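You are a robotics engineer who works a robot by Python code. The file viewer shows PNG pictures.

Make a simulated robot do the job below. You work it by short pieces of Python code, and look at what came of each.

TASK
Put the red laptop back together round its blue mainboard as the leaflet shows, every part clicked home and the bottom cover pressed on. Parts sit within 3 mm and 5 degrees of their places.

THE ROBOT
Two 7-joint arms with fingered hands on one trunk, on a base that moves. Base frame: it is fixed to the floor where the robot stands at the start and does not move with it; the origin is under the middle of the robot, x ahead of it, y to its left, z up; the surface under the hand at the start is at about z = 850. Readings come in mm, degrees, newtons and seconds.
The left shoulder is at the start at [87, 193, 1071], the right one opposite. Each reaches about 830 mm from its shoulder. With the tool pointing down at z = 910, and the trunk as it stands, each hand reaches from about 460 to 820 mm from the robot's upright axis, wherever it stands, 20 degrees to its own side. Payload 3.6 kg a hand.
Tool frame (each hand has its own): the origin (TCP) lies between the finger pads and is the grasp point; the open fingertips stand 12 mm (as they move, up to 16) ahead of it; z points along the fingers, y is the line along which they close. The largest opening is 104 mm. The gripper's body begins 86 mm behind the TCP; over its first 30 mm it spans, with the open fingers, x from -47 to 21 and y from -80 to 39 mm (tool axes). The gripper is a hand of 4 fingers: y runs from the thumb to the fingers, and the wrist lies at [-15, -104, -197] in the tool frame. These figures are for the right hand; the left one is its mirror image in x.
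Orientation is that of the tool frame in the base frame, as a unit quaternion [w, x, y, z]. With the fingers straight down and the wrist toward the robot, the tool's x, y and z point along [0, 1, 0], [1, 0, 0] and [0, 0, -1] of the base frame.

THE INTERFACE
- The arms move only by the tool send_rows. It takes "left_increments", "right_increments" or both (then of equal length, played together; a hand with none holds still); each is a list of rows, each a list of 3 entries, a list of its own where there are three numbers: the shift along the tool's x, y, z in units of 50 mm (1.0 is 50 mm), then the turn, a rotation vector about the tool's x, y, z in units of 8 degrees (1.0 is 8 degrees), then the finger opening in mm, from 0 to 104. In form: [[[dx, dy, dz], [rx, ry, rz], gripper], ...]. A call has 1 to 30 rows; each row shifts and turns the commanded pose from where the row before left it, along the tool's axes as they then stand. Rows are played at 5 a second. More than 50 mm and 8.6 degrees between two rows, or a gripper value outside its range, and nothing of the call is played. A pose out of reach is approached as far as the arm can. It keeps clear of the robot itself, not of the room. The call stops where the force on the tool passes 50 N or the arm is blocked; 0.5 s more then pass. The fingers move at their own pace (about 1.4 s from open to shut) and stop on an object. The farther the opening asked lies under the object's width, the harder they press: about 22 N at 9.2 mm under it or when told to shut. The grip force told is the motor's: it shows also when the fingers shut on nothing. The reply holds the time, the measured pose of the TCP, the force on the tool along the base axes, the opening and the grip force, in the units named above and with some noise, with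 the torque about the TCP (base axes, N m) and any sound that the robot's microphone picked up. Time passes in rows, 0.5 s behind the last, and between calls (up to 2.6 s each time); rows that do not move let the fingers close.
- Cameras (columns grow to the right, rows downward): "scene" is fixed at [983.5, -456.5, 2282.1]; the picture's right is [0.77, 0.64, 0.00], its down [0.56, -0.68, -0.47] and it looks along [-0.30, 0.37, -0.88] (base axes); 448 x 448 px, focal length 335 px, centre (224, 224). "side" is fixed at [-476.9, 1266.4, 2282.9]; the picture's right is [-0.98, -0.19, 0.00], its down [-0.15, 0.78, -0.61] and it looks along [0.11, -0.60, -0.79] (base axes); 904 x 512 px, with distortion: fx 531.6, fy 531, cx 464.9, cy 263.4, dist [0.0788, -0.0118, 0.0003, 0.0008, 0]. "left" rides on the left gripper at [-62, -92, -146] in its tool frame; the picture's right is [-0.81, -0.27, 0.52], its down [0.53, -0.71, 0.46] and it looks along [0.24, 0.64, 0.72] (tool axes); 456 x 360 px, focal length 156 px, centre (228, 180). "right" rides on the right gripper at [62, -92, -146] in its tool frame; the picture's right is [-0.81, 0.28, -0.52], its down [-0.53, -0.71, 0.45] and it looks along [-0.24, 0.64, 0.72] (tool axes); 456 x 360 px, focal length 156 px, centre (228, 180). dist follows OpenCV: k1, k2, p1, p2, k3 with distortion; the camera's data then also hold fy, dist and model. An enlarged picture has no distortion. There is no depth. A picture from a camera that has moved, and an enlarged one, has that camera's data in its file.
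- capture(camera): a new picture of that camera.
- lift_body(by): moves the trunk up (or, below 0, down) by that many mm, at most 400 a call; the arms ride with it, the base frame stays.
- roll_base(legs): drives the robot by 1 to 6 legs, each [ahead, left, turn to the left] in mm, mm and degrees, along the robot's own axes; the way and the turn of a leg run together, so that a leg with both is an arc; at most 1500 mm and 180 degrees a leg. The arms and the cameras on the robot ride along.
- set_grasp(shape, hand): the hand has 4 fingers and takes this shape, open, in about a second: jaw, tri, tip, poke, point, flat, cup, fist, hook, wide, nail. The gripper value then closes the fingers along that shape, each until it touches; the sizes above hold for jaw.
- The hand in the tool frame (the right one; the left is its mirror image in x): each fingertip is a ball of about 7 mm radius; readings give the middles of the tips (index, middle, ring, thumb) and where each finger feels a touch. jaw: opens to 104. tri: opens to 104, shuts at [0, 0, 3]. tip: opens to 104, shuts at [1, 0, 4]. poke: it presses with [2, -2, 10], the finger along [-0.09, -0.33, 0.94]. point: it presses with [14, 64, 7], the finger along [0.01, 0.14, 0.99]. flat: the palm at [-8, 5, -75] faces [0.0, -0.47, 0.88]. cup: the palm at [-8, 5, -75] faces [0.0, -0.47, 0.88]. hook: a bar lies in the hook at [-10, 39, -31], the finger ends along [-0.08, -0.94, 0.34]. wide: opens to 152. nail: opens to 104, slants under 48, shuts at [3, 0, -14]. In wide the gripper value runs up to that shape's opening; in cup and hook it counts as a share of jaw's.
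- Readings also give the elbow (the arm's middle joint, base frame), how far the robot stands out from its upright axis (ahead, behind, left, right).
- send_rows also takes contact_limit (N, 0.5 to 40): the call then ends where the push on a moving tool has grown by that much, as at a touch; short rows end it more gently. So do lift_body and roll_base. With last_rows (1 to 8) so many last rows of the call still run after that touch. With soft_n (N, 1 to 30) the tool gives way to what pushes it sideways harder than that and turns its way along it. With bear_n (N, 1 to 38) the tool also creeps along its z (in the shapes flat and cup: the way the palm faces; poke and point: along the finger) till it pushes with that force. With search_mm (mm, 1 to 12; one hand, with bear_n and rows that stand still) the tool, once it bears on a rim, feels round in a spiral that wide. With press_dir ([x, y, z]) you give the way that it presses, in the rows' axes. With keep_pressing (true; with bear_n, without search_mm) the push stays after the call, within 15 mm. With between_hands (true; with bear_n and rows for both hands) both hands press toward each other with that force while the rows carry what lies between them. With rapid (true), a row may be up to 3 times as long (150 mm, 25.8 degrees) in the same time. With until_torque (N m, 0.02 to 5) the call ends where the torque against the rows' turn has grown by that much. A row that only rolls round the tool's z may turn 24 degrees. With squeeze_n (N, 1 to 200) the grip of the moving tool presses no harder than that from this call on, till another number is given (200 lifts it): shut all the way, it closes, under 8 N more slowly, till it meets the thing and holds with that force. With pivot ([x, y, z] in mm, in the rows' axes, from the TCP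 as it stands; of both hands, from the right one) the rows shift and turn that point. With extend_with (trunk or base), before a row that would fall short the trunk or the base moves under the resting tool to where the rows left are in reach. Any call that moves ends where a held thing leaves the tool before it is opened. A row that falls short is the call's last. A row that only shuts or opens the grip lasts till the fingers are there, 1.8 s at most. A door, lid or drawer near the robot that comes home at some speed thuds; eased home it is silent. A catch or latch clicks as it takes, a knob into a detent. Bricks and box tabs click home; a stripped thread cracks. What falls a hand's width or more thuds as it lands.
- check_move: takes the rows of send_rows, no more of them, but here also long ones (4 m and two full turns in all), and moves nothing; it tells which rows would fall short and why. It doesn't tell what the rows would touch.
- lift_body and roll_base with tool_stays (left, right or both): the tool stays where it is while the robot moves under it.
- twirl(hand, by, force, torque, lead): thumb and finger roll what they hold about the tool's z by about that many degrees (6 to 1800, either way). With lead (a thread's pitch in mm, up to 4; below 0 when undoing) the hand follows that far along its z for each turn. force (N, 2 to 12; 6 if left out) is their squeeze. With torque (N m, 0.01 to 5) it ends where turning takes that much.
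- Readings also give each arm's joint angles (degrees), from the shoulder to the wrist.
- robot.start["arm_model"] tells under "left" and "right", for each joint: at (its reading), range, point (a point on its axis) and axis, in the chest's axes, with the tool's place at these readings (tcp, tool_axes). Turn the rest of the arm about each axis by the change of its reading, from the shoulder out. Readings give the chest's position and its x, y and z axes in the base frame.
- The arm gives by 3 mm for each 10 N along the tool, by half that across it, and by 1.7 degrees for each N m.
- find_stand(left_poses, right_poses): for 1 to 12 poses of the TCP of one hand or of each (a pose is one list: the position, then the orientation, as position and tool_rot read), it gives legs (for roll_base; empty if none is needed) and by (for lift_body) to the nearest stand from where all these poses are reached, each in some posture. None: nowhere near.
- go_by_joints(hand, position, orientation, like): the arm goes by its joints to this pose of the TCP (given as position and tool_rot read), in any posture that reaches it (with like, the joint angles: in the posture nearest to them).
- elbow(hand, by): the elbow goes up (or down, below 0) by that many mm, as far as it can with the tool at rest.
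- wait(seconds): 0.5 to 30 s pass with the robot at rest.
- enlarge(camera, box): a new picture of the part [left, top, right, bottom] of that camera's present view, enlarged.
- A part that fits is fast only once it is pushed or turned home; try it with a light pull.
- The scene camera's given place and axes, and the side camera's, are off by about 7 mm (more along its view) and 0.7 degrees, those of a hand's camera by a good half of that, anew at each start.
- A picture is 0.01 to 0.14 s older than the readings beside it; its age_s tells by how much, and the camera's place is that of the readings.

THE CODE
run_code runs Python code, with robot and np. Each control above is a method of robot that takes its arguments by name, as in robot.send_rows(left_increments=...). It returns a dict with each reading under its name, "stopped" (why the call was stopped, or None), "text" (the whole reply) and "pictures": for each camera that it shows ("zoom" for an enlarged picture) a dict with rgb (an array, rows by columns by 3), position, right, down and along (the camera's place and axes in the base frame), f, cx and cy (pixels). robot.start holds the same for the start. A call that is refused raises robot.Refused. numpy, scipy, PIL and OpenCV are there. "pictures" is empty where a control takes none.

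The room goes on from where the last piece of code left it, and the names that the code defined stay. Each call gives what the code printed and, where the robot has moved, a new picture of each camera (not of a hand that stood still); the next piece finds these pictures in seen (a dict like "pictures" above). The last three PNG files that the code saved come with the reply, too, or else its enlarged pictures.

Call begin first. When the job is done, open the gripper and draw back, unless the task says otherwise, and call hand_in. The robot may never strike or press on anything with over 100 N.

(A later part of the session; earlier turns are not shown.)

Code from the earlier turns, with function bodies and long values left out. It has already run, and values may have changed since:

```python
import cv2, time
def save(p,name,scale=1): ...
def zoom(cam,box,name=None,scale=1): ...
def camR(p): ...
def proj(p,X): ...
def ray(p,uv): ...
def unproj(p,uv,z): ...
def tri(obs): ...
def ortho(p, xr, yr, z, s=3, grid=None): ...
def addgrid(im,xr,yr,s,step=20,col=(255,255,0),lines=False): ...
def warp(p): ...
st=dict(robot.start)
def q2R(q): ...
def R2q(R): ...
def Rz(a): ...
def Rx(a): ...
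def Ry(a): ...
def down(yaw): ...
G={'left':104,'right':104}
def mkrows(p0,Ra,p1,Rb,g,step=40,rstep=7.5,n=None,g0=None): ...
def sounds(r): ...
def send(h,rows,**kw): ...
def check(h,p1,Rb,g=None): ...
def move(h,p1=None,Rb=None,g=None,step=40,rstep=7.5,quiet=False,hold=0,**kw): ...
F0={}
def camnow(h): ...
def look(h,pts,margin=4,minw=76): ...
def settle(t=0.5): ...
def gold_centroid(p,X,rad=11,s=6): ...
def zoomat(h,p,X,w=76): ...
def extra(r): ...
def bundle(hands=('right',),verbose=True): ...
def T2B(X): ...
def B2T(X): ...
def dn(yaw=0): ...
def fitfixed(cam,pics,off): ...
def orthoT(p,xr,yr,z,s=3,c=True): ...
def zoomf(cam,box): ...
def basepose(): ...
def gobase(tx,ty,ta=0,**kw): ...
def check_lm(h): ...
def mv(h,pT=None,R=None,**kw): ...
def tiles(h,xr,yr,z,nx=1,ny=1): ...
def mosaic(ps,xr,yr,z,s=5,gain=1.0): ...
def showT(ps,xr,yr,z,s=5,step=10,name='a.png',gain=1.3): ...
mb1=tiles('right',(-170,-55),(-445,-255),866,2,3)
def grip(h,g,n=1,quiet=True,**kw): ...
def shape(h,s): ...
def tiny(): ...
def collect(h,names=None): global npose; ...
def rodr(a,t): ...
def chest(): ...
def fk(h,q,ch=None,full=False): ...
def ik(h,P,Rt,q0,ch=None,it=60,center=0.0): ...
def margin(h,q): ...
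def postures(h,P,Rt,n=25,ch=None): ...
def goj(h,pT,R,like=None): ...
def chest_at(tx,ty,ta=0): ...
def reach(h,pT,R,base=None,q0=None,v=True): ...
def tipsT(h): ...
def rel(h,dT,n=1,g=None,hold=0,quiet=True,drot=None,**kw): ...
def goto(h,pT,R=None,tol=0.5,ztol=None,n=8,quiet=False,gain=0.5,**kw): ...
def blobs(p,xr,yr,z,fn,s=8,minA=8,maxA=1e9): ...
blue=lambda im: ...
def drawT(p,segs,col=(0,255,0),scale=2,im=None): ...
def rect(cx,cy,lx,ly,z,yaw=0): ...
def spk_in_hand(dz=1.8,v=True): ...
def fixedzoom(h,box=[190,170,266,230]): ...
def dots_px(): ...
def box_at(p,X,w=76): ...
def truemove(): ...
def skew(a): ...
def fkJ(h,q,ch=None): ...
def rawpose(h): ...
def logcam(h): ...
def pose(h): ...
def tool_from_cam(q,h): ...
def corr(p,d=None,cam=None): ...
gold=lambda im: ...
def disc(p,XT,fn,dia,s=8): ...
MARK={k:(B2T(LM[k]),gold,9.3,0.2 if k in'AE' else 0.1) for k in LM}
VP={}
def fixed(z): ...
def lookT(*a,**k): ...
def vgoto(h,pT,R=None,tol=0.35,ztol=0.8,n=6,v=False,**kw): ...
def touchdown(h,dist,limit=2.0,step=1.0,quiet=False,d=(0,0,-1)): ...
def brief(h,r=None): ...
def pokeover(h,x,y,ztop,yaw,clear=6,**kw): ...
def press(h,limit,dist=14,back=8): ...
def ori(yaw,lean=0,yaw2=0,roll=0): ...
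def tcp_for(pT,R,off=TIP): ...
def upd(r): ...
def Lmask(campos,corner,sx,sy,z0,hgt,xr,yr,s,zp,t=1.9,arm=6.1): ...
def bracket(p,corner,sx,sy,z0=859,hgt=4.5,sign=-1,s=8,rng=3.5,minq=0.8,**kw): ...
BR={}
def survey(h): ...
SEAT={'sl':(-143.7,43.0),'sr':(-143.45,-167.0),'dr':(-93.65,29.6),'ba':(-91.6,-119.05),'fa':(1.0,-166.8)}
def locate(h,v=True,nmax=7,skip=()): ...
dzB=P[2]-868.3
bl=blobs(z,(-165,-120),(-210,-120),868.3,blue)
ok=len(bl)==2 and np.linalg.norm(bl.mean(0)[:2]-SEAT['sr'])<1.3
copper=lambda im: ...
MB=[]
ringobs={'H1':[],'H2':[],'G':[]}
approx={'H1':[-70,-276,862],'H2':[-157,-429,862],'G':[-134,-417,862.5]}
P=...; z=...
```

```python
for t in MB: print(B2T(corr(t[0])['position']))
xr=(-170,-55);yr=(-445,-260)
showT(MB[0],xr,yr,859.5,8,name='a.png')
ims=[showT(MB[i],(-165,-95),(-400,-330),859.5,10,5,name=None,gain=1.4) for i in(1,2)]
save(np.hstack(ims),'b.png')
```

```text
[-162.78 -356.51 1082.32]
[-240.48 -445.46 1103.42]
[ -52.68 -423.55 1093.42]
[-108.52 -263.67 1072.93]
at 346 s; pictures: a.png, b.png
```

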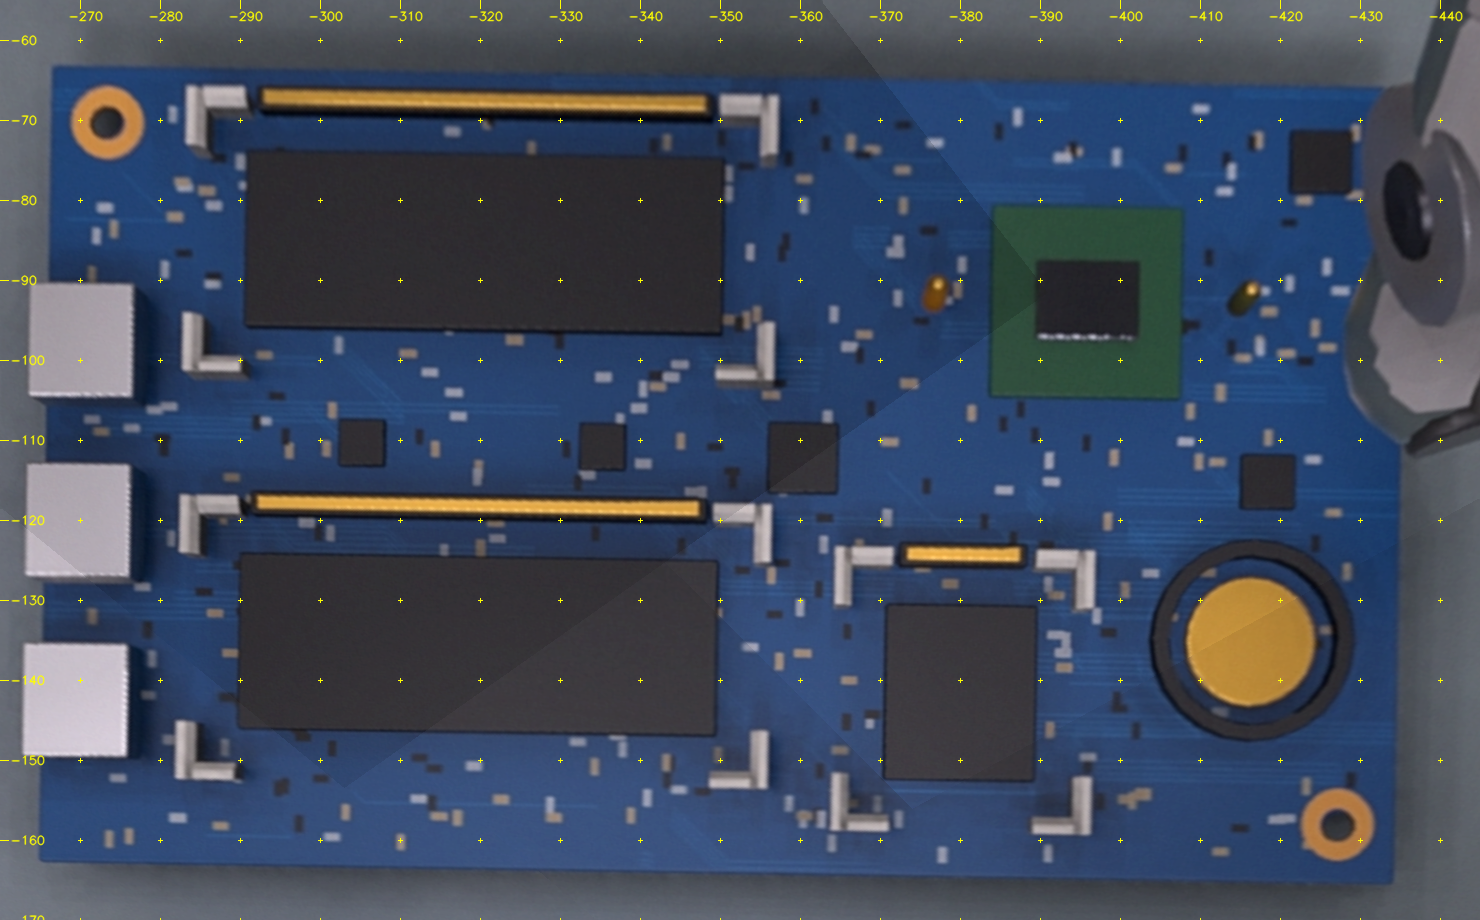

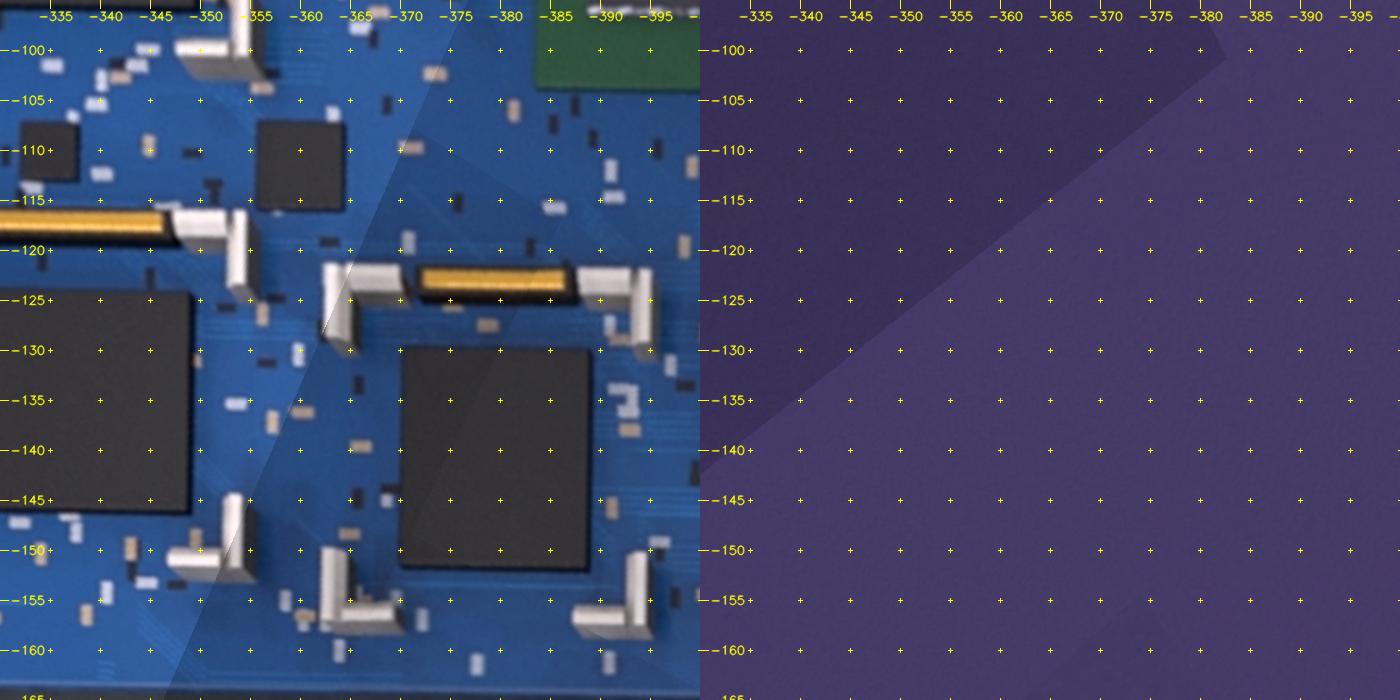

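```python
mv('right',[-90,-10,1045],dn(0),quiet=True); shape('right','nail'); grip('right',36,2); brief('right')
reach('left',[-40,160,950],dn(-90))
mv('left',[-40,200,1000],dn(-70),quiet=True); mv('left',[-35,150,950],dn(-90),hold=2)
def sideview(hcam,hobj,ur=(-45,45),wr=(-50,10),s=10,xoff=0):
    p,R=pose(hobj); pts=[p+R@np.array([xoff,a,b]) for a in ur for b in wr]
    z=look(hcam,pts,margin=1)[0]; q=corr(z)
    us=ur[0]+(np.arange(int((ur[1]-ur[0])*s))+.5)/s; ws=wr[0]+(np.arange(int((wr[1]-wr[0])*s))+.5)/s
    X=np.stack(np.broadcast_arrays(float(xoff),us[None,:],ws[:,None]),-1)@R.T+p
    uv=proj(q,X).astype(np.float32)-.5; im=np.clip(cv2.remap(z['rgb'],uv[...,0],uv[...,1],cv2.INTER_CUBIC)*1.5,0,255).astype(np.uint8)
    for a in range(int(np.ceil(ur[0]/5))*5,ur[1],5):
        cv2.putText(im,str(a),(int((a-ur[0])*s)-8,12),0,0.35,(255,255,0),1)
        for b in range(int(np.ceil(wr[0]/5))*5,wr[1],5): cv2.drawMarker(im,(int((a-ur[0])*s),int((b-wr[0])*s)),(255,255,0),cv2.MARKER_CROSS,4,1)
    for b in range(int(np.ceil(wr[0]/5))*5,wr[1],5): cv2.putText(im,str(b),(2,int((b-wr[0])*s)+4),0,0.35,(255,255,0),1)
    t=np.array(st[hobj+'_fingertips'])
    for k in(0,3): cv2.circle(im,(int((t[k,1]-ur[0])*s),int((t[k,2]-wr[0])*s)),7*s,(0,255,0),1)
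    print('view dir',np.round(R.T@(p-q['position']),0),t[[0,3]].tolist(),st[hobj+'_opening'])
    return im
a=sideview('left','right',(-50,50),(-40,15),9,1.5)
grip('right',18,2); b=sideview('left','right',(-50,50),(-40,15),9,2)
shape('right','tip'); grip('right',36,2); c_=sideview('left','right',(-50,50),(-35,20),9,0)
grip('right',66,2); d_=sideview('left','right',(-50,50),(-35,20),9,0)
save(np.vstack([np.hstack([a,b]),np.hstack([c_,d_])]),'a.png')
```

```text
R T [ -89.4   -9.6 1047.5] ypr [ 0.4  0.2 -0. ] F [-0.5 -0.6 -0.1] op 36.0 gf 0.0  
l [-40, 160, 950] [-39. 126.  78.  77. 134. -80. -70.] err 0.0 marg 21 elbow [-302.  346. 1124.]
L T [-33.4 150.  947.9] ypr [-89.8  -0.2   0.2] F [ 0.1 -0.4 -0.1] op 103.6 gf 0.0  ['left turn: [40.0, -180.0]']
view dir [-252.    4.   45.] [[1.8, 24.9, -14.3], [1.5, -26.2, -14.9]] 36.0
view dir [-252.    5.   45.] [[3.2, 16.7, -13.7], [2.1, -17.7, -15.2]] 19.1
view dir [-252.    5.   45.] [[0.6, 24.7, 4.7], [0.0, -26.0, 3.9]] 34.7
view dir [-252.    5.   45.] [[0.0, 39.9, 4.3], [-1.1, -41.2, 3.6]] 68.8
at 362 s; pictures: scene, right, left, side, a.png
```

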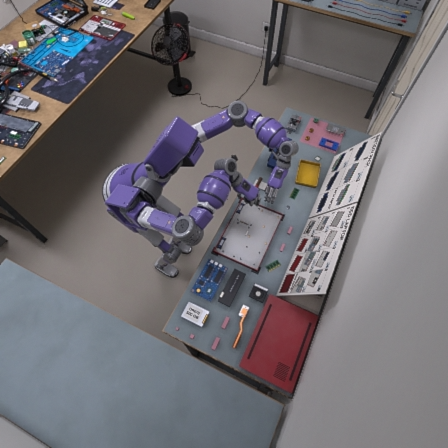

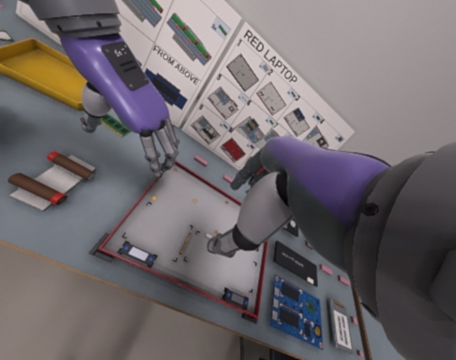

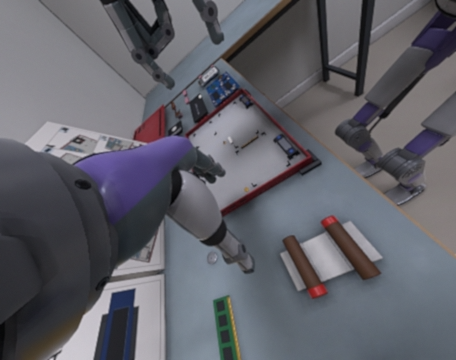

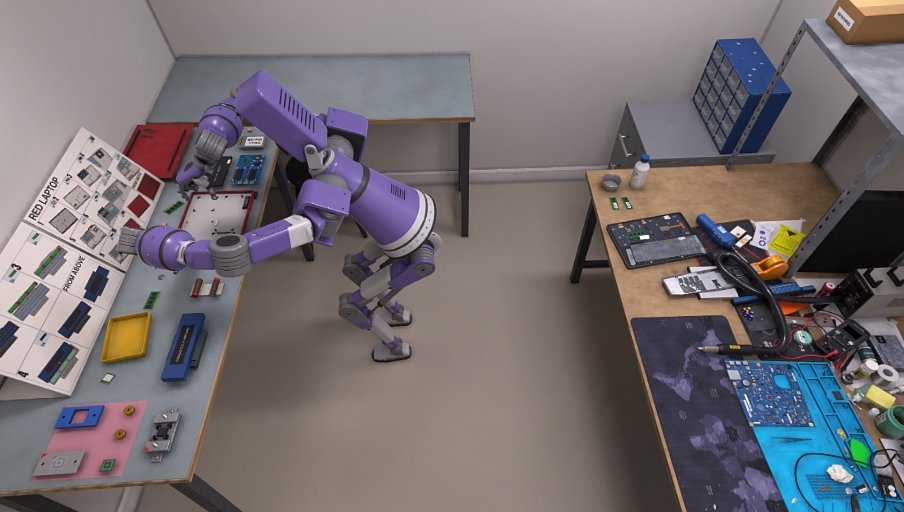

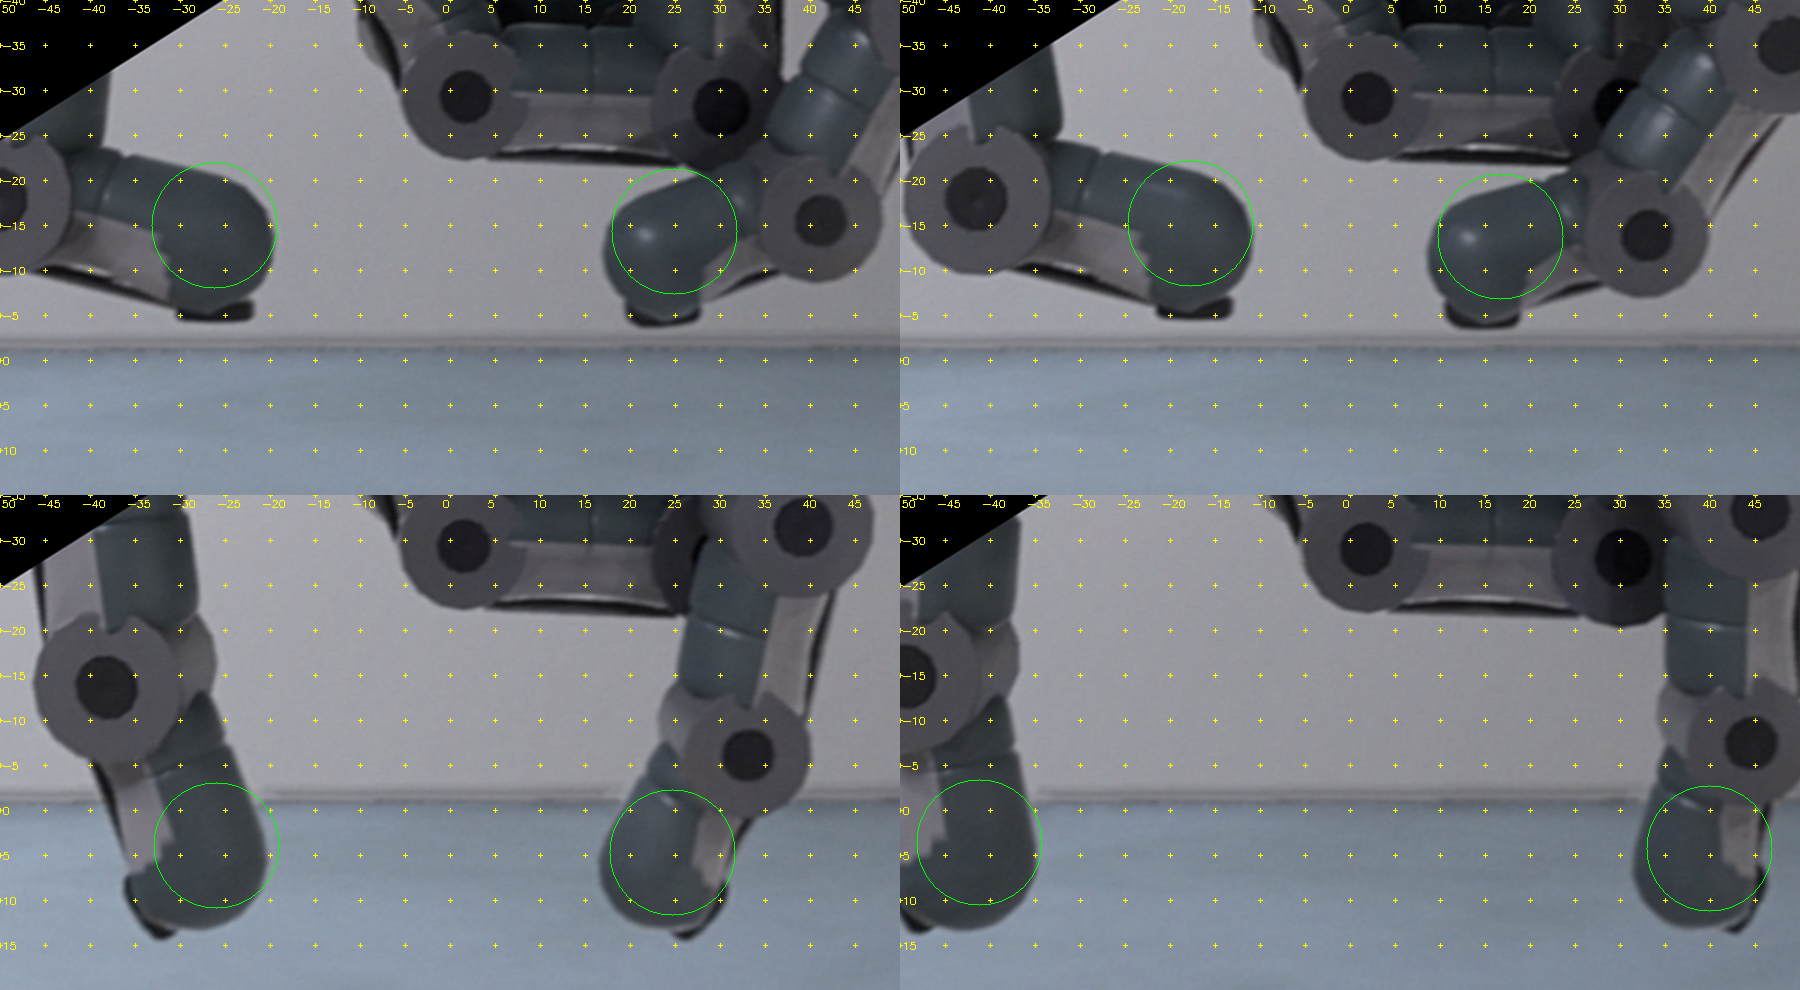

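```python
mv('left',[-40,230,1020],dn(-60),quiet=True); mv('left',[-150,330,1020],dn(-10),quiet=True)
BD=dict(c=np.array([-113.9,-350.2]),yaw=-0.91,z=858.6)
def onboard(u,v,w=0,B=None):
    B=B or BD; return np.array([*(B['c']+(Rz(B['yaw'])@np.array([u,v,0]))[:2]),B['z']+w])
MARK['H1']=(onboard(42.88,77.85),copper,9.0,0.2)
grip('right',38,1)
mv('right',[-100,-340,960],dn(0),quiet=True)
tg=onboard(-22.9,-2.3)
mv('right',[tg[0],tg[1],890],dn(-0.9),quiet=True)
vgoto('right',[tg[0],tg[1],879],dn(-0.9),tol=0.4,v=True,n=4)
print(st['right_fingertips'],st['right_opening'],B2T(st['right_elbow']))
z=lookT('right',-135,-352,862,35,25); save(drawT(z,[rect(*onboard(-22.3,-2.5)[:2],34.5,7.3,863,-0.9)]),'a.png')
```

```text
loc H1 banr S4 bafr S3 fanr fanl rms 1.96 TCP [-136.95 -353.48  889.57] ypr [-0.63 -0.36  0.3 ] est [-136.3 -353.6  890.8]
 loc H1 banr S4 bafr S3 fanr fanl rms 2.12 TCP [-136.92 -353.79  880.74] ypr [-1.07  0.02 -0.55] est [-136.5 -353.7  880.4]
 loc H1 banr S4 bafr S3 fanr fanl rms 2.0 TCP [-136.   -353.05  879.16] ypr [-0.59  0.25  0.02] est [-135.8 -352.9  879.3]
 loc H1 banr S4 bafr S3 fanr fanl rms 2.04 TCP [-136.13 -351.79  878.85] ypr [-1.14 -0.26  0.25] est [-135.8 -351.8  879.9]
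 loc H1 banr S4 bafr S3 fanr fanl rms 2.04 TCP [-137.42 -352.2   878.88] ypr [-1.09  0.26  0.06] est [-137.7 -351.6  879.1]
 vgoto it 4 marks 7 TCP [-137.42 -352.2   878.88] err [0.58 0.06 0.12] rot [-0.07 -0.26  0.19] F [-0.5, 0.5, 0.3]
[[1.4, 25.2, 3.7], [-9.7, -4.3, -47.0], [-24.2, -7.4, -56.5], [-0.5, -26.5, 2.8]] 38.4 [-437.48 -580.37 1067.4 ]
at 372 s; pictures: scene, right, left, side, a.png
```

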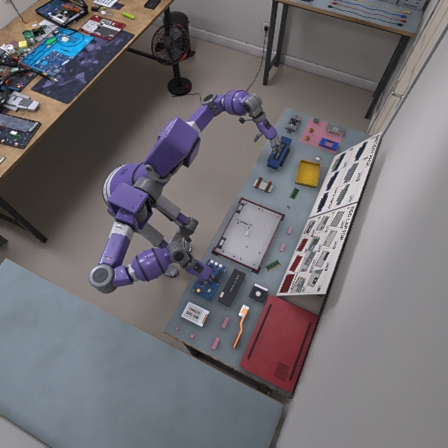

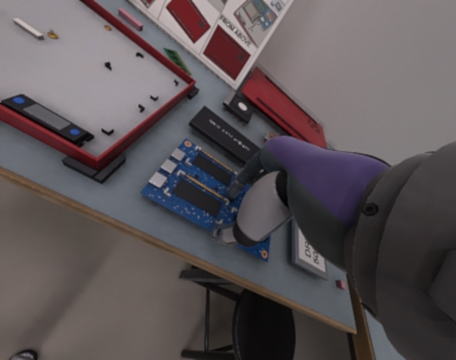

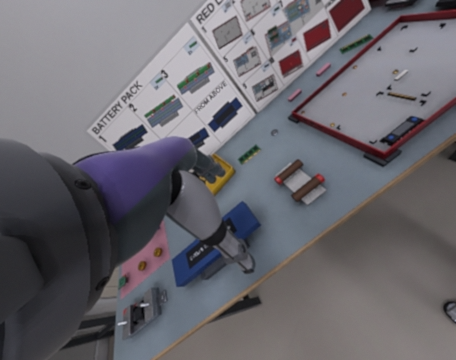

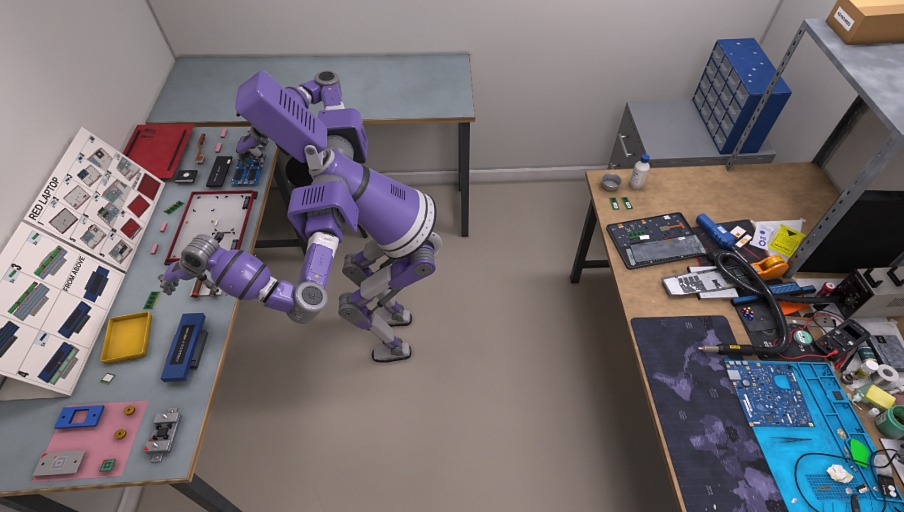

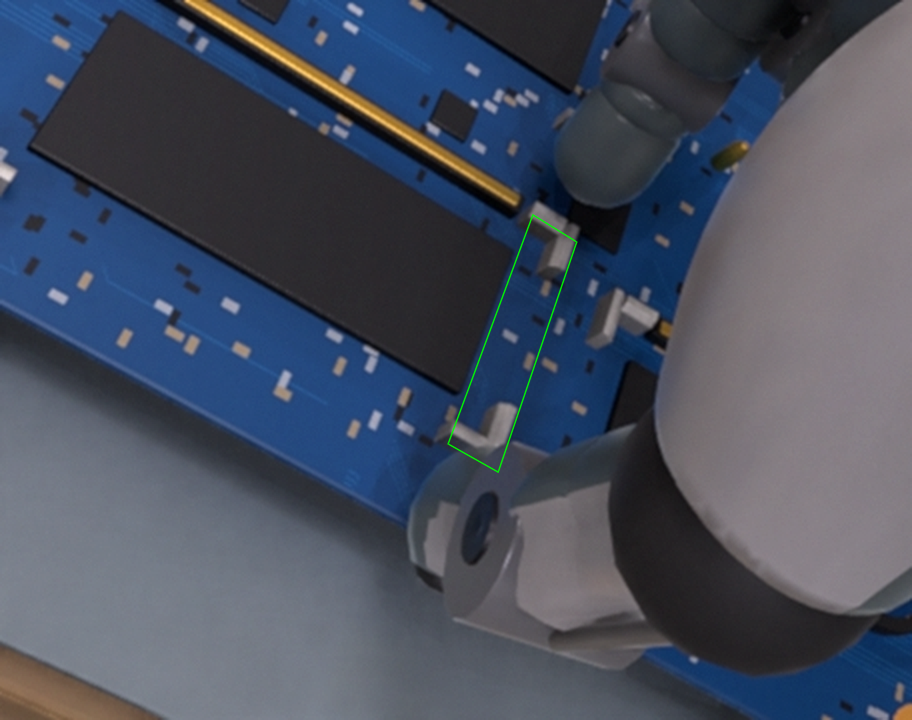

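```python
del MARK['H1']
locate('right'); cur=tiles('right',(-170,-55),(-375,-260),860,2,2)
def boardtex(ps,z,xr,yr,s=6):
    im=mosaic(ps,xr,yr,z,s).astype(np.float32)
    m=((im[...,2]-im[...,0])>0.3*im[...,2]+3).astype(np.uint8)
    m=cv2.morphologyEx(m,cv2.MORPH_CLOSE,np.ones((15,15))); m=cv2.erode(m,np.ones((13,13)))
    g=np.log(im[...,0]+im[...,1]+10); g=cv2.GaussianBlur(g,(0,0),1.5)-cv2.GaussianBlur(g,(0,0),8)
    return g*m,m
def shift(a,b,s=6,r=30):
    res=cv2.matchTemplate(b,a[r:-r,r:-r],cv2.TM_CCORR_NORMED); i,j=np.unravel_index(res.argmax(),res.shape)
    if i in(0,2*r) or j in(0,2*r): return np.array([np.nan,np.nan]),0
    di=0.5*(res[i-1,j]-res[i+1,j])/(res[i-1,j]-2*res[i,j]+res[i+1,j]); dj=0.5*(res[i,j-1]-res[i,j+1])/(res[i,j-1]-2*res[i,j]+res[i,j+1])
    return -np.array([i+di-r,j+dj-r])/s,res[i,j]
xr=(-168,-92);yr=(-350,-275)
views={'v0':MB[0],'v1':MB[1],'v3':MB[3],'cur':cur,'old1':mb1,'scene':[F0['cB']],'side':[F0['sB']]}
ref,_=boardtex(MB[0],859.5,xr,yr); c0=B2T(corr(MB[0][0])['position']); X=np.array([-130,-312])
t0=(X-c0[:2])/(c0[2]-859.5)
for k,ps in views.items():
    g,_=boardtex(ps,859.5,xr,yr); d,q=shift(ref,g); c=B2T(corr(ps[0])['position']); t=(X-c[:2])/(c[2]-859.5)-t0
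    print(k,np.round(c),'shift',np.round(d,2),round(float(q),2),'dslope',np.round(t,2),'z',859.5+d@t/(t@t+1e-9))
showT(cur,(-170,-55),(-375,-260),859.5,8);
```

```text
loc banr S4 bafr S3 fanr fanl fafr rms 0.47 TCP [-137.15 -352.12  878.95] ypr [-1.05  0.26  0.01] est [-137.7 -351.6  879.1]
v0 [-163. -357. 1082.] shift [-0. -0.] 1.0 dslope [0. 0.] z 859.5
v1 [-240. -445. 1103.] shift [0.57 0.27] 0.89 dslope [0.31 0.35] z 860.7514926928242
v3 [-109. -264. 1073.] shift [0.7  1.08] 0.71 dslope [-0.25 -0.43] z 856.8920227843761
cur [-228. -289. 1023.] shift [1.66 1.14] 0.8 dslope [ 0.45 -0.34] z 860.6172388681044
old1 [-153. -381. 1092.] shift [0.83 0.49] 0.9 dslope [-0.05  0.1 ] z 860.2004596975676
scene [ 152. -748. 2285.] shift [0.04 1.81] 0.81 dslope [-0.35  0.11] z 860.8636738549692
side [-879. 1260. 2282.] shift [ 0.65 -0.09] 0.74 dslope [ 0.38 -1.3 ] z 859.6994332041916
at 372 s; pictures: a.png
```

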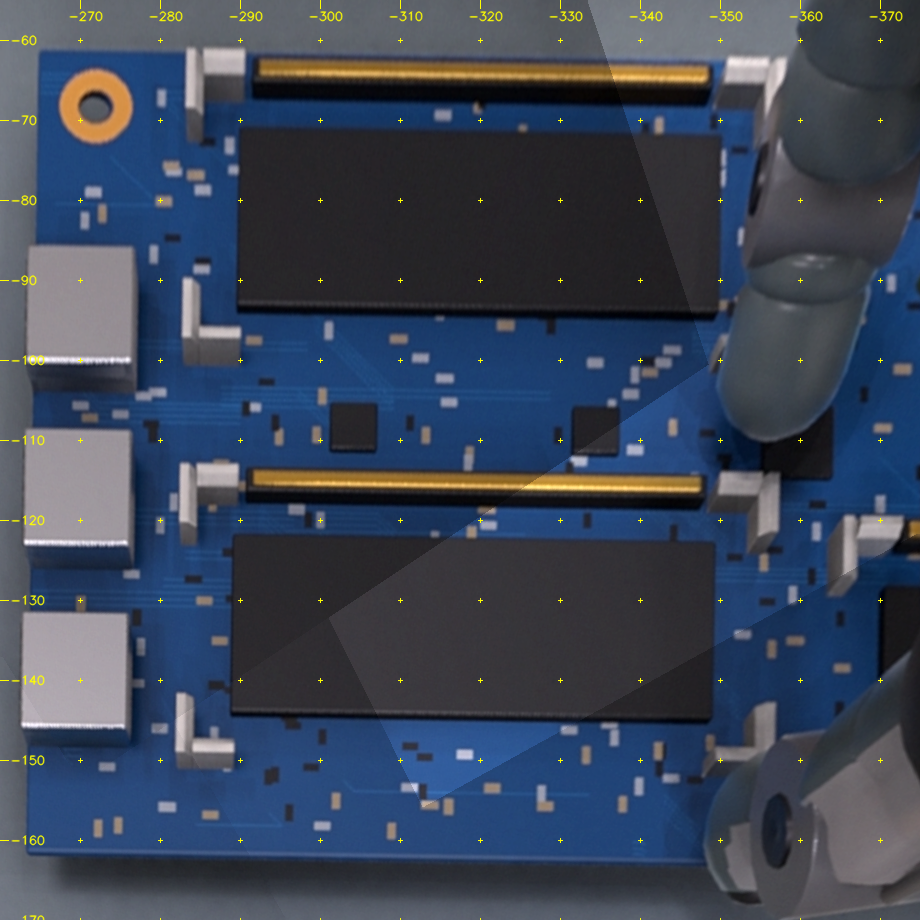

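```python
vgoto('right',[-135.1,-352.3,878],dn(-0.9),tol=0.4,n=4)
r=touchdown('right',10,2.0); P,_=locate('right'); print(st.get('right_touch'),st['right_fingertips'])
z=lookT('right',-135,-352,862,35,25); save(z,'a.png',2)
```

```text
vgoto it 4 marks 7 TCP [-135.   -352.53  877.55] err [-0.1   0.23  0.45] rot [-0.16  0.22  0.17] F [0.3, 0.0, -0.3]
R T [-135.4 -352.8  874.2] ypr [-1.2 -0.2  0.2] F [0.8 0.2 0.4] op 38.4 gf 0.1 STOP stopped in row 7 (right hand): the force on the tool changed by as much as was asked; the commanded  ['right turn: [110.0, -220.0]']
 loc banr S4 bafr S3 fanr fanl fafr rms 0.5 TCP [-134.94 -351.95  873.7 ] ypr [-1.06 -0.25  0.24] est [-135.4 -352.8  874.2]
[[-2.1, 27.3, 11.1], None, None, None] [[-0.6, 25.3, 4.2], [-9.7, -4.3, -47.0], [-24.2, -7.4, -56.5], [-0.5, -26.5, 2.8]]
at 376 s; pictures: scene, right, side, a.png
```

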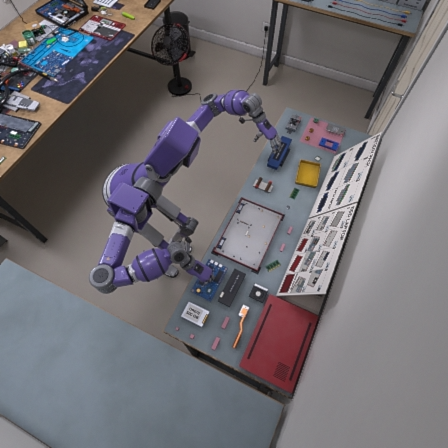

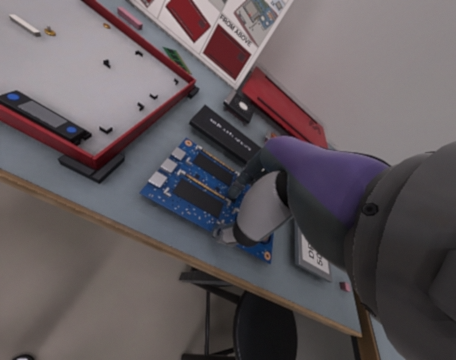

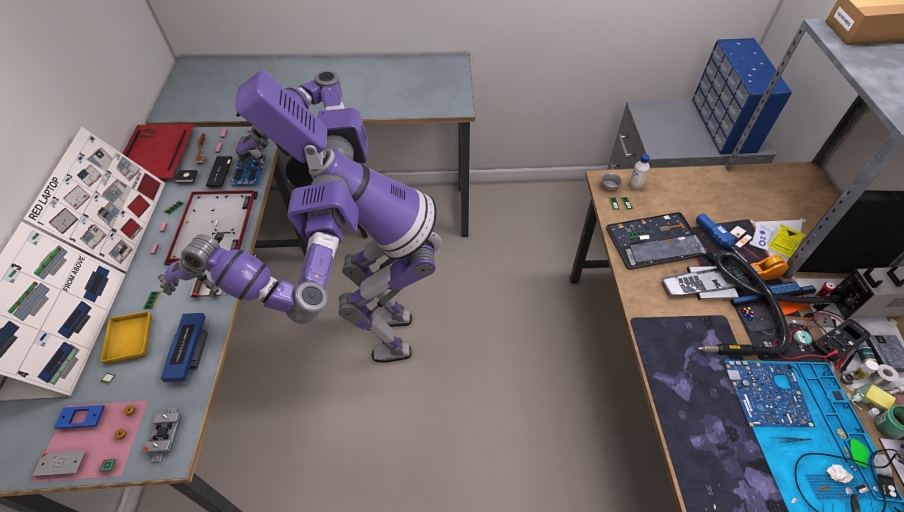

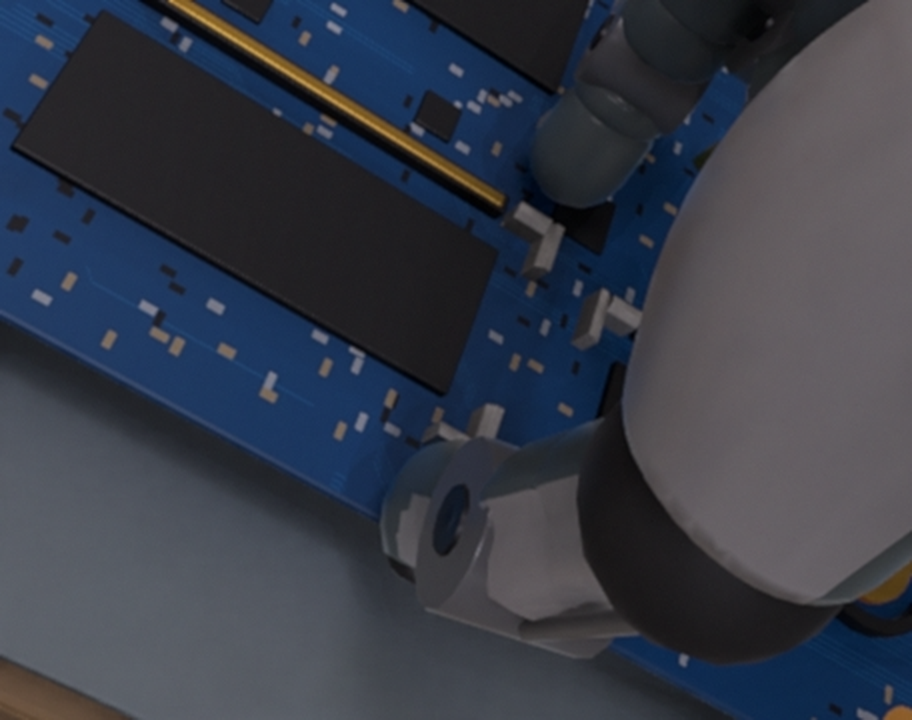

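```python
rel('right',(-0.3,1.5,1.0),hold=1)
r=touchdown('right',6,3.0); P,_=locate('right'); print(st.get('right_touch'),st['right_fingertips'])
r=grip('right',20,4,quiet=False,squeeze_n=5,bear_n=3); P,_=locate('right'); print(st.get('right_touch'),st['right_fingertips'])
zA=fixedzoom('right',[130,130,290,256])
settle(1.0); F_a=st.get('right_mean force')
r=rel('right',(0,0,4),n=4,hold=2,quiet=False); settle(1.0); P,_=locate('right'); print(st.get('right_touch'),st['right_fingertips'],F_a,st.get('right_mean force'))
zB=fixedzoom('right',[130,130,290,256])
save(np.hstack([zA['rgb'],zB['rgb']]),'a.png',1.8)
```

```text
R T [-136.2 -351.3  874.4] ypr [-1.2 -0.3  0.2] F [-0.7 -0.2  3. ] op 36.0 gf 0.0 STOP stopped in row 4 (right hand): the force on the tool changed by as much as was asked; the commanded  ['right turn: [110.0, -220.0]']
 loc banr S4 bafr S3 fanr fanl fafr rms 0.48 TCP [-135.03 -351.    874.24] ypr [-1.06 -0.32  0.14] est [-136.2 -351.3  874.4]
[[-3.8, 27.1, 12.1], None, None, None] [[-0.6, 25.3, 4.2], [-9.7, -4.3, -47.0], [-24.2, -7.4, -56.5], [-0.5, -26.5, 2.8]]
R T [-135.3 -350.9  875.7] ypr [-1.2 -0.3  0.2] F [1.  0.1 4.5] op 27.0 gf 5.1  ['right turn: [110.0, -220.0]']
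 loc banr S4 bafr S3 fanr fanl fafr rms 0.48 TCP [-134.58 -350.89  875.23] ypr [-1.07 -0.29  0.16] est [-135.3 -350.9  875.7]
[[-0.8, 16.0, 9.7], None, None, [0.6, -18.1, 9.2]] [[1.5, 16.3, 2.4], [-8.6, -4.1, -54.7], [-25.5, -5.4, -63.7], [0.7, -18.5, 2.0]]
R T [-135.2 -349.9  877.5] ypr [-1.2 -0.2  0.2] F [-0.2  0.   1.5] op 19.2 gf 3.4 STOP stopped in row 6 (right hand): the held thing left the tool; the commanded pose is now the measured  ['right turn: [110.0, -220.0]']
 loc banr S4 bafr S3 fanr fanl fafr rms 0.48 TCP [-135.42 -350.62  876.71] ypr [-1.04 -0.18  0.25] est [-135.5 -350.   877.2]
[None, None, None, [-0.4, -17.9, 10.7]] [[0.2, 16.3, 3.5], [-8.0, -2.9, -50.3], [-24.6, -7.7, -56.4], [0.0, -17.8, 2.9]] [1.0, 0.3, 4.11] [0.26, 0.15, 0.93]
at 383 s; pictures: scene, right, side, a.png
```

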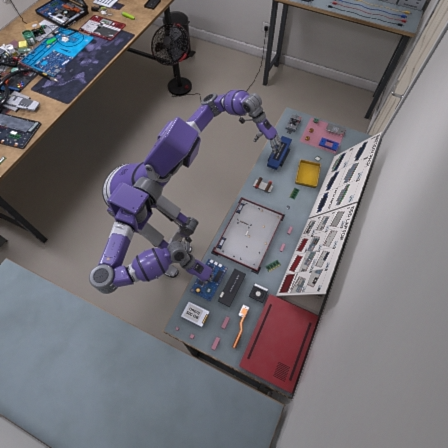

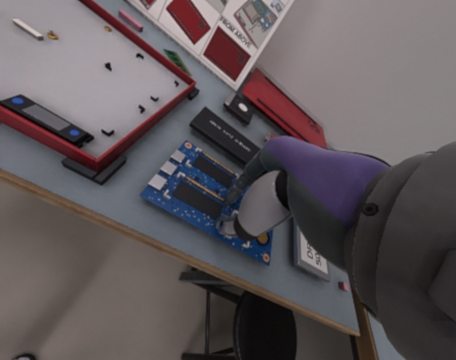

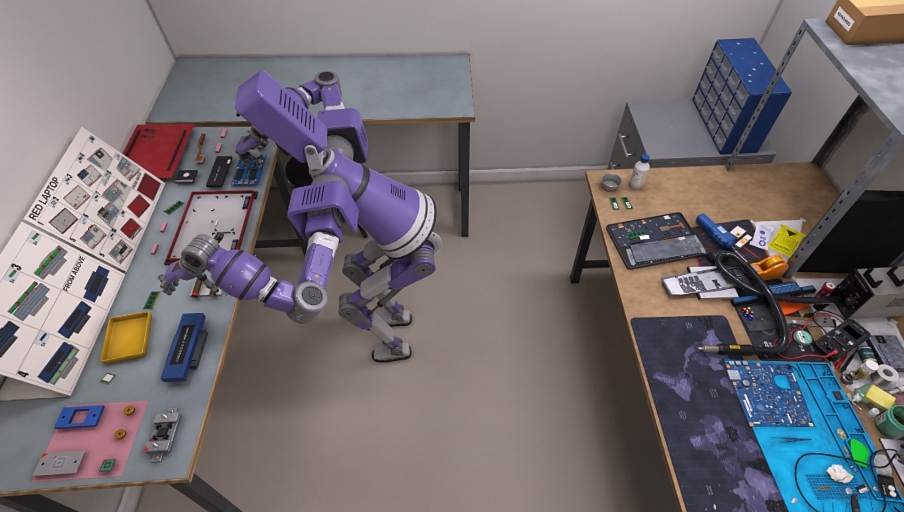

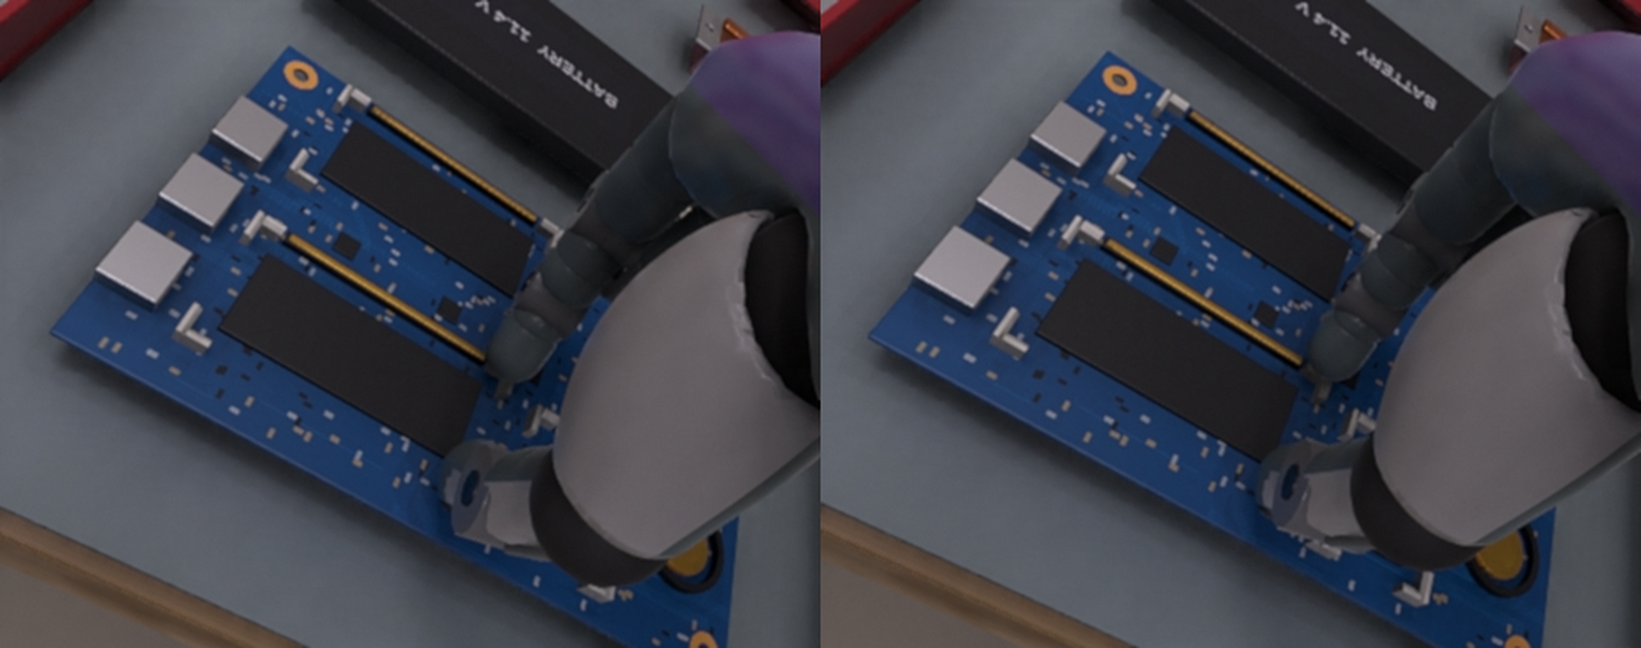

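```python
rel('right',(0,0,25),n=3)
shape('right','nail'); grip('right',39,2,squeeze_n=200); print(st['right_fingertips'],st['right_opening'])
mv('right',[-133.9,-353.7,870],dn(-0.9),quiet=True,step=12)
vgoto('right',[-133.9,-353.7,863.5],dn(-0.9),tol=0.5,n=3)
r=touchdown('right',12,2.5); P,_=locate('right'); print(st.get('right_touch'),st['right_fingertips'])
z=lookT('right',-135,-352,862,35,25); save(z,'a.png',2)
```

```text
[[0.8, 27.0, -13.7], [-9.4, -3.1, -47.0], [-24.6, -7.7, -56.4], [0.3, -27.1, -14.9]] 39.9
 vgoto it 3 marks 7 TCP [-133.85 -353.67  863.48] err [-0.05 -0.03  0.02] rot [-0.18  0.19  0.06] F [-0.9, -0.8, -0.4]
R T [-134.  -353.4  859. ] ypr [-1.  -0.2  0.2] F [ 0.9 -0.6  1.3] op 38.2 gf 0.1 STOP stopped in row 8 (right hand): the force on the tool changed by as much as was asked; the commanded  ['right turn: [110.0, -220.0]']
 loc banr S4 bafr fanr fanl fafr fafl rms 0.46 TCP [-133.4  -353.72  859.15] ypr [-0.97 -0.23  0.17] est [-134.  -353.4  859. ]
[[5.0, 28.2, -6.7], None, None, None] [[2.3, 26.0, -14.1], [-9.4, -3.1, -47.0], [-24.6, -7.7, -56.4], [2.1, -28.8, -15.1]]
at 391 s; pictures: scene, right, side, a.png
```

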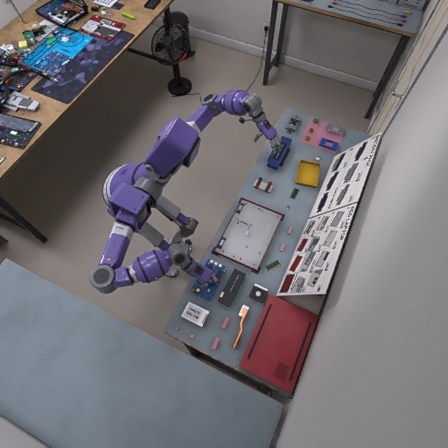

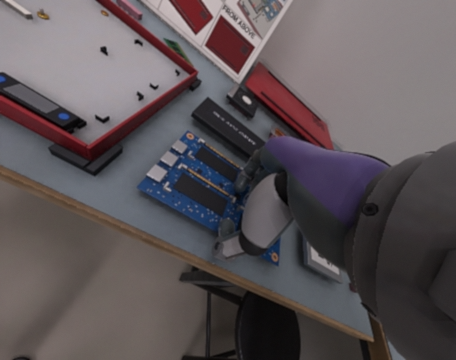

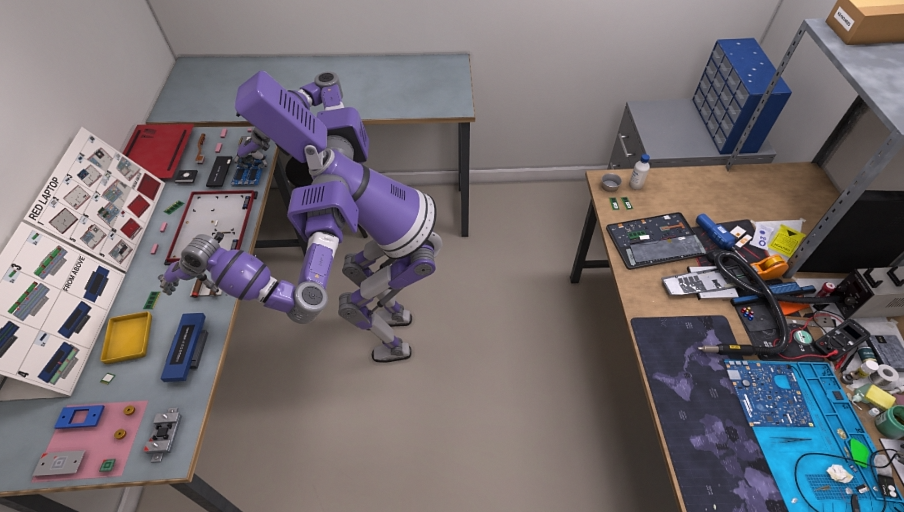

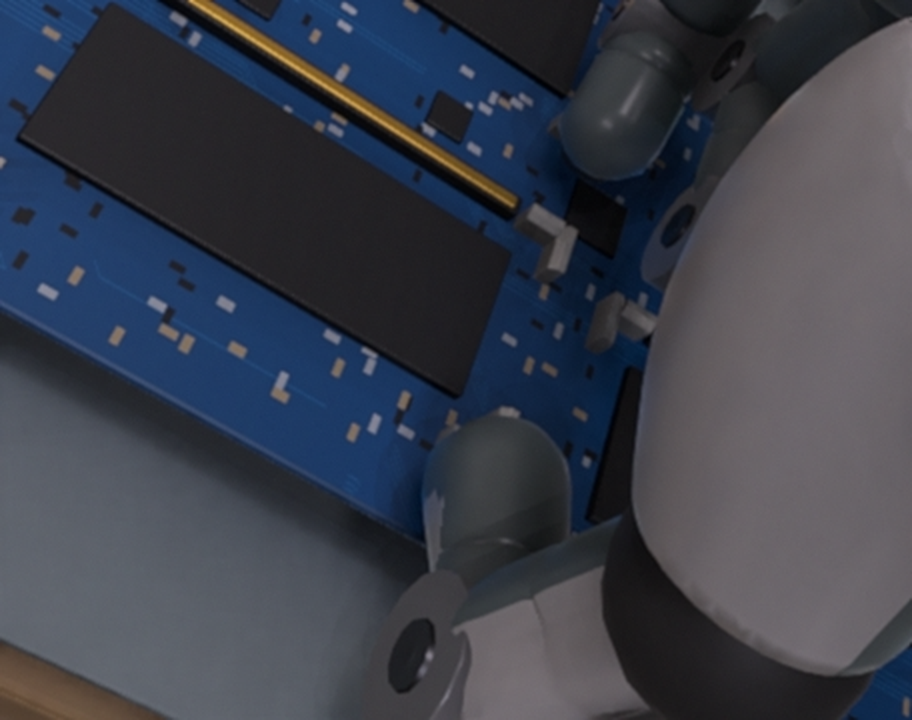

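```python
rel('right',(0,0,7),n=2)
grip('right',34,2); print(st['right_fingertips'],st['right_opening'])
Rb=ori(0,-1,-0.9)
mv('right',[-131.1,-343.2,865],Rb,quiet=True,step=6)
vgoto('right',[-131.1,-343.2,862.5],Rb,tol=0.5,n=3)
r=touchdown('right',12,2.5); P,_=locate('right'); print(st.get('right_touch'),st['right_fingertips'])
r=rel('right',(0,0,0),n=4,bear_n=3.5,quiet=False); P,_=locate('right'); print(st.get('right_touch'),st['right_fingertips'])
z=lookT('right',-132,-343,862,30,22); save(z,'a.png',2)
```

```text
[[2.3, 24.1, -13.6], [-9.0, -4.7, -46.7], [-25.1, -7.1, -54.6], [1.0, -25.4, -15.5]] 33.7
 vgoto it 1 marks 7 TCP [-130.99 -342.91  863.06] err [-0.11 -0.29 -0.56] rot [-0.14 -0.2  -0.27] F [-0.3, -0.9, -0.2]
R T [-131.5 -342.8  854.4] ypr [-0.7 -0.7  0.2] F [-0.3 -0.2 -0.7] op 34.7 gf 0.1 STOP stopped in row 11 (right hand): the force on the tool changed by as much as was asked; the commanded ['right turn: [100.0, -230.0]']
 loc banr S4 bafr S3 fanr fanl fafr rms 0.47 TCP [-130.91 -343.07  854.88] ypr [-0.65 -0.82  0.15] est [-131.5 -342.8  854.4]
[[5.8, 20.7, -6.4], None, None, None] [[1.6, 23.5, -13.6], [-9.0, -4.7, -46.7], [-25.1, -7.1, -54.6], [1.0, -25.4, -15.5]]
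R T [-130.9 -343.1  854.3] ypr [-0.8 -0.9  0.2] F [-0.1 -1.1  5.6] op 34.8 gf 0.0  ['right turn: [100.0, -230.0]']
 loc banr S4 bafr S3 fanr fanl fafr rms 0.46 TCP [-130.52 -343.01  854.44] ypr [-0.69 -0.94  0.17] est [-130.9 -343.1  854.3]
[[5.3, 20.6, -7.6], None, None, [-1.1, -26.4, -7.8]] [[1.6, 23.5, -13.6], [-9.0, -4.7, -46.7], [-25.1, -7.1, -54.6], [1.0, -25.4, -15.5]]
at 398 s; pictures: scene, right, side, a.png
```

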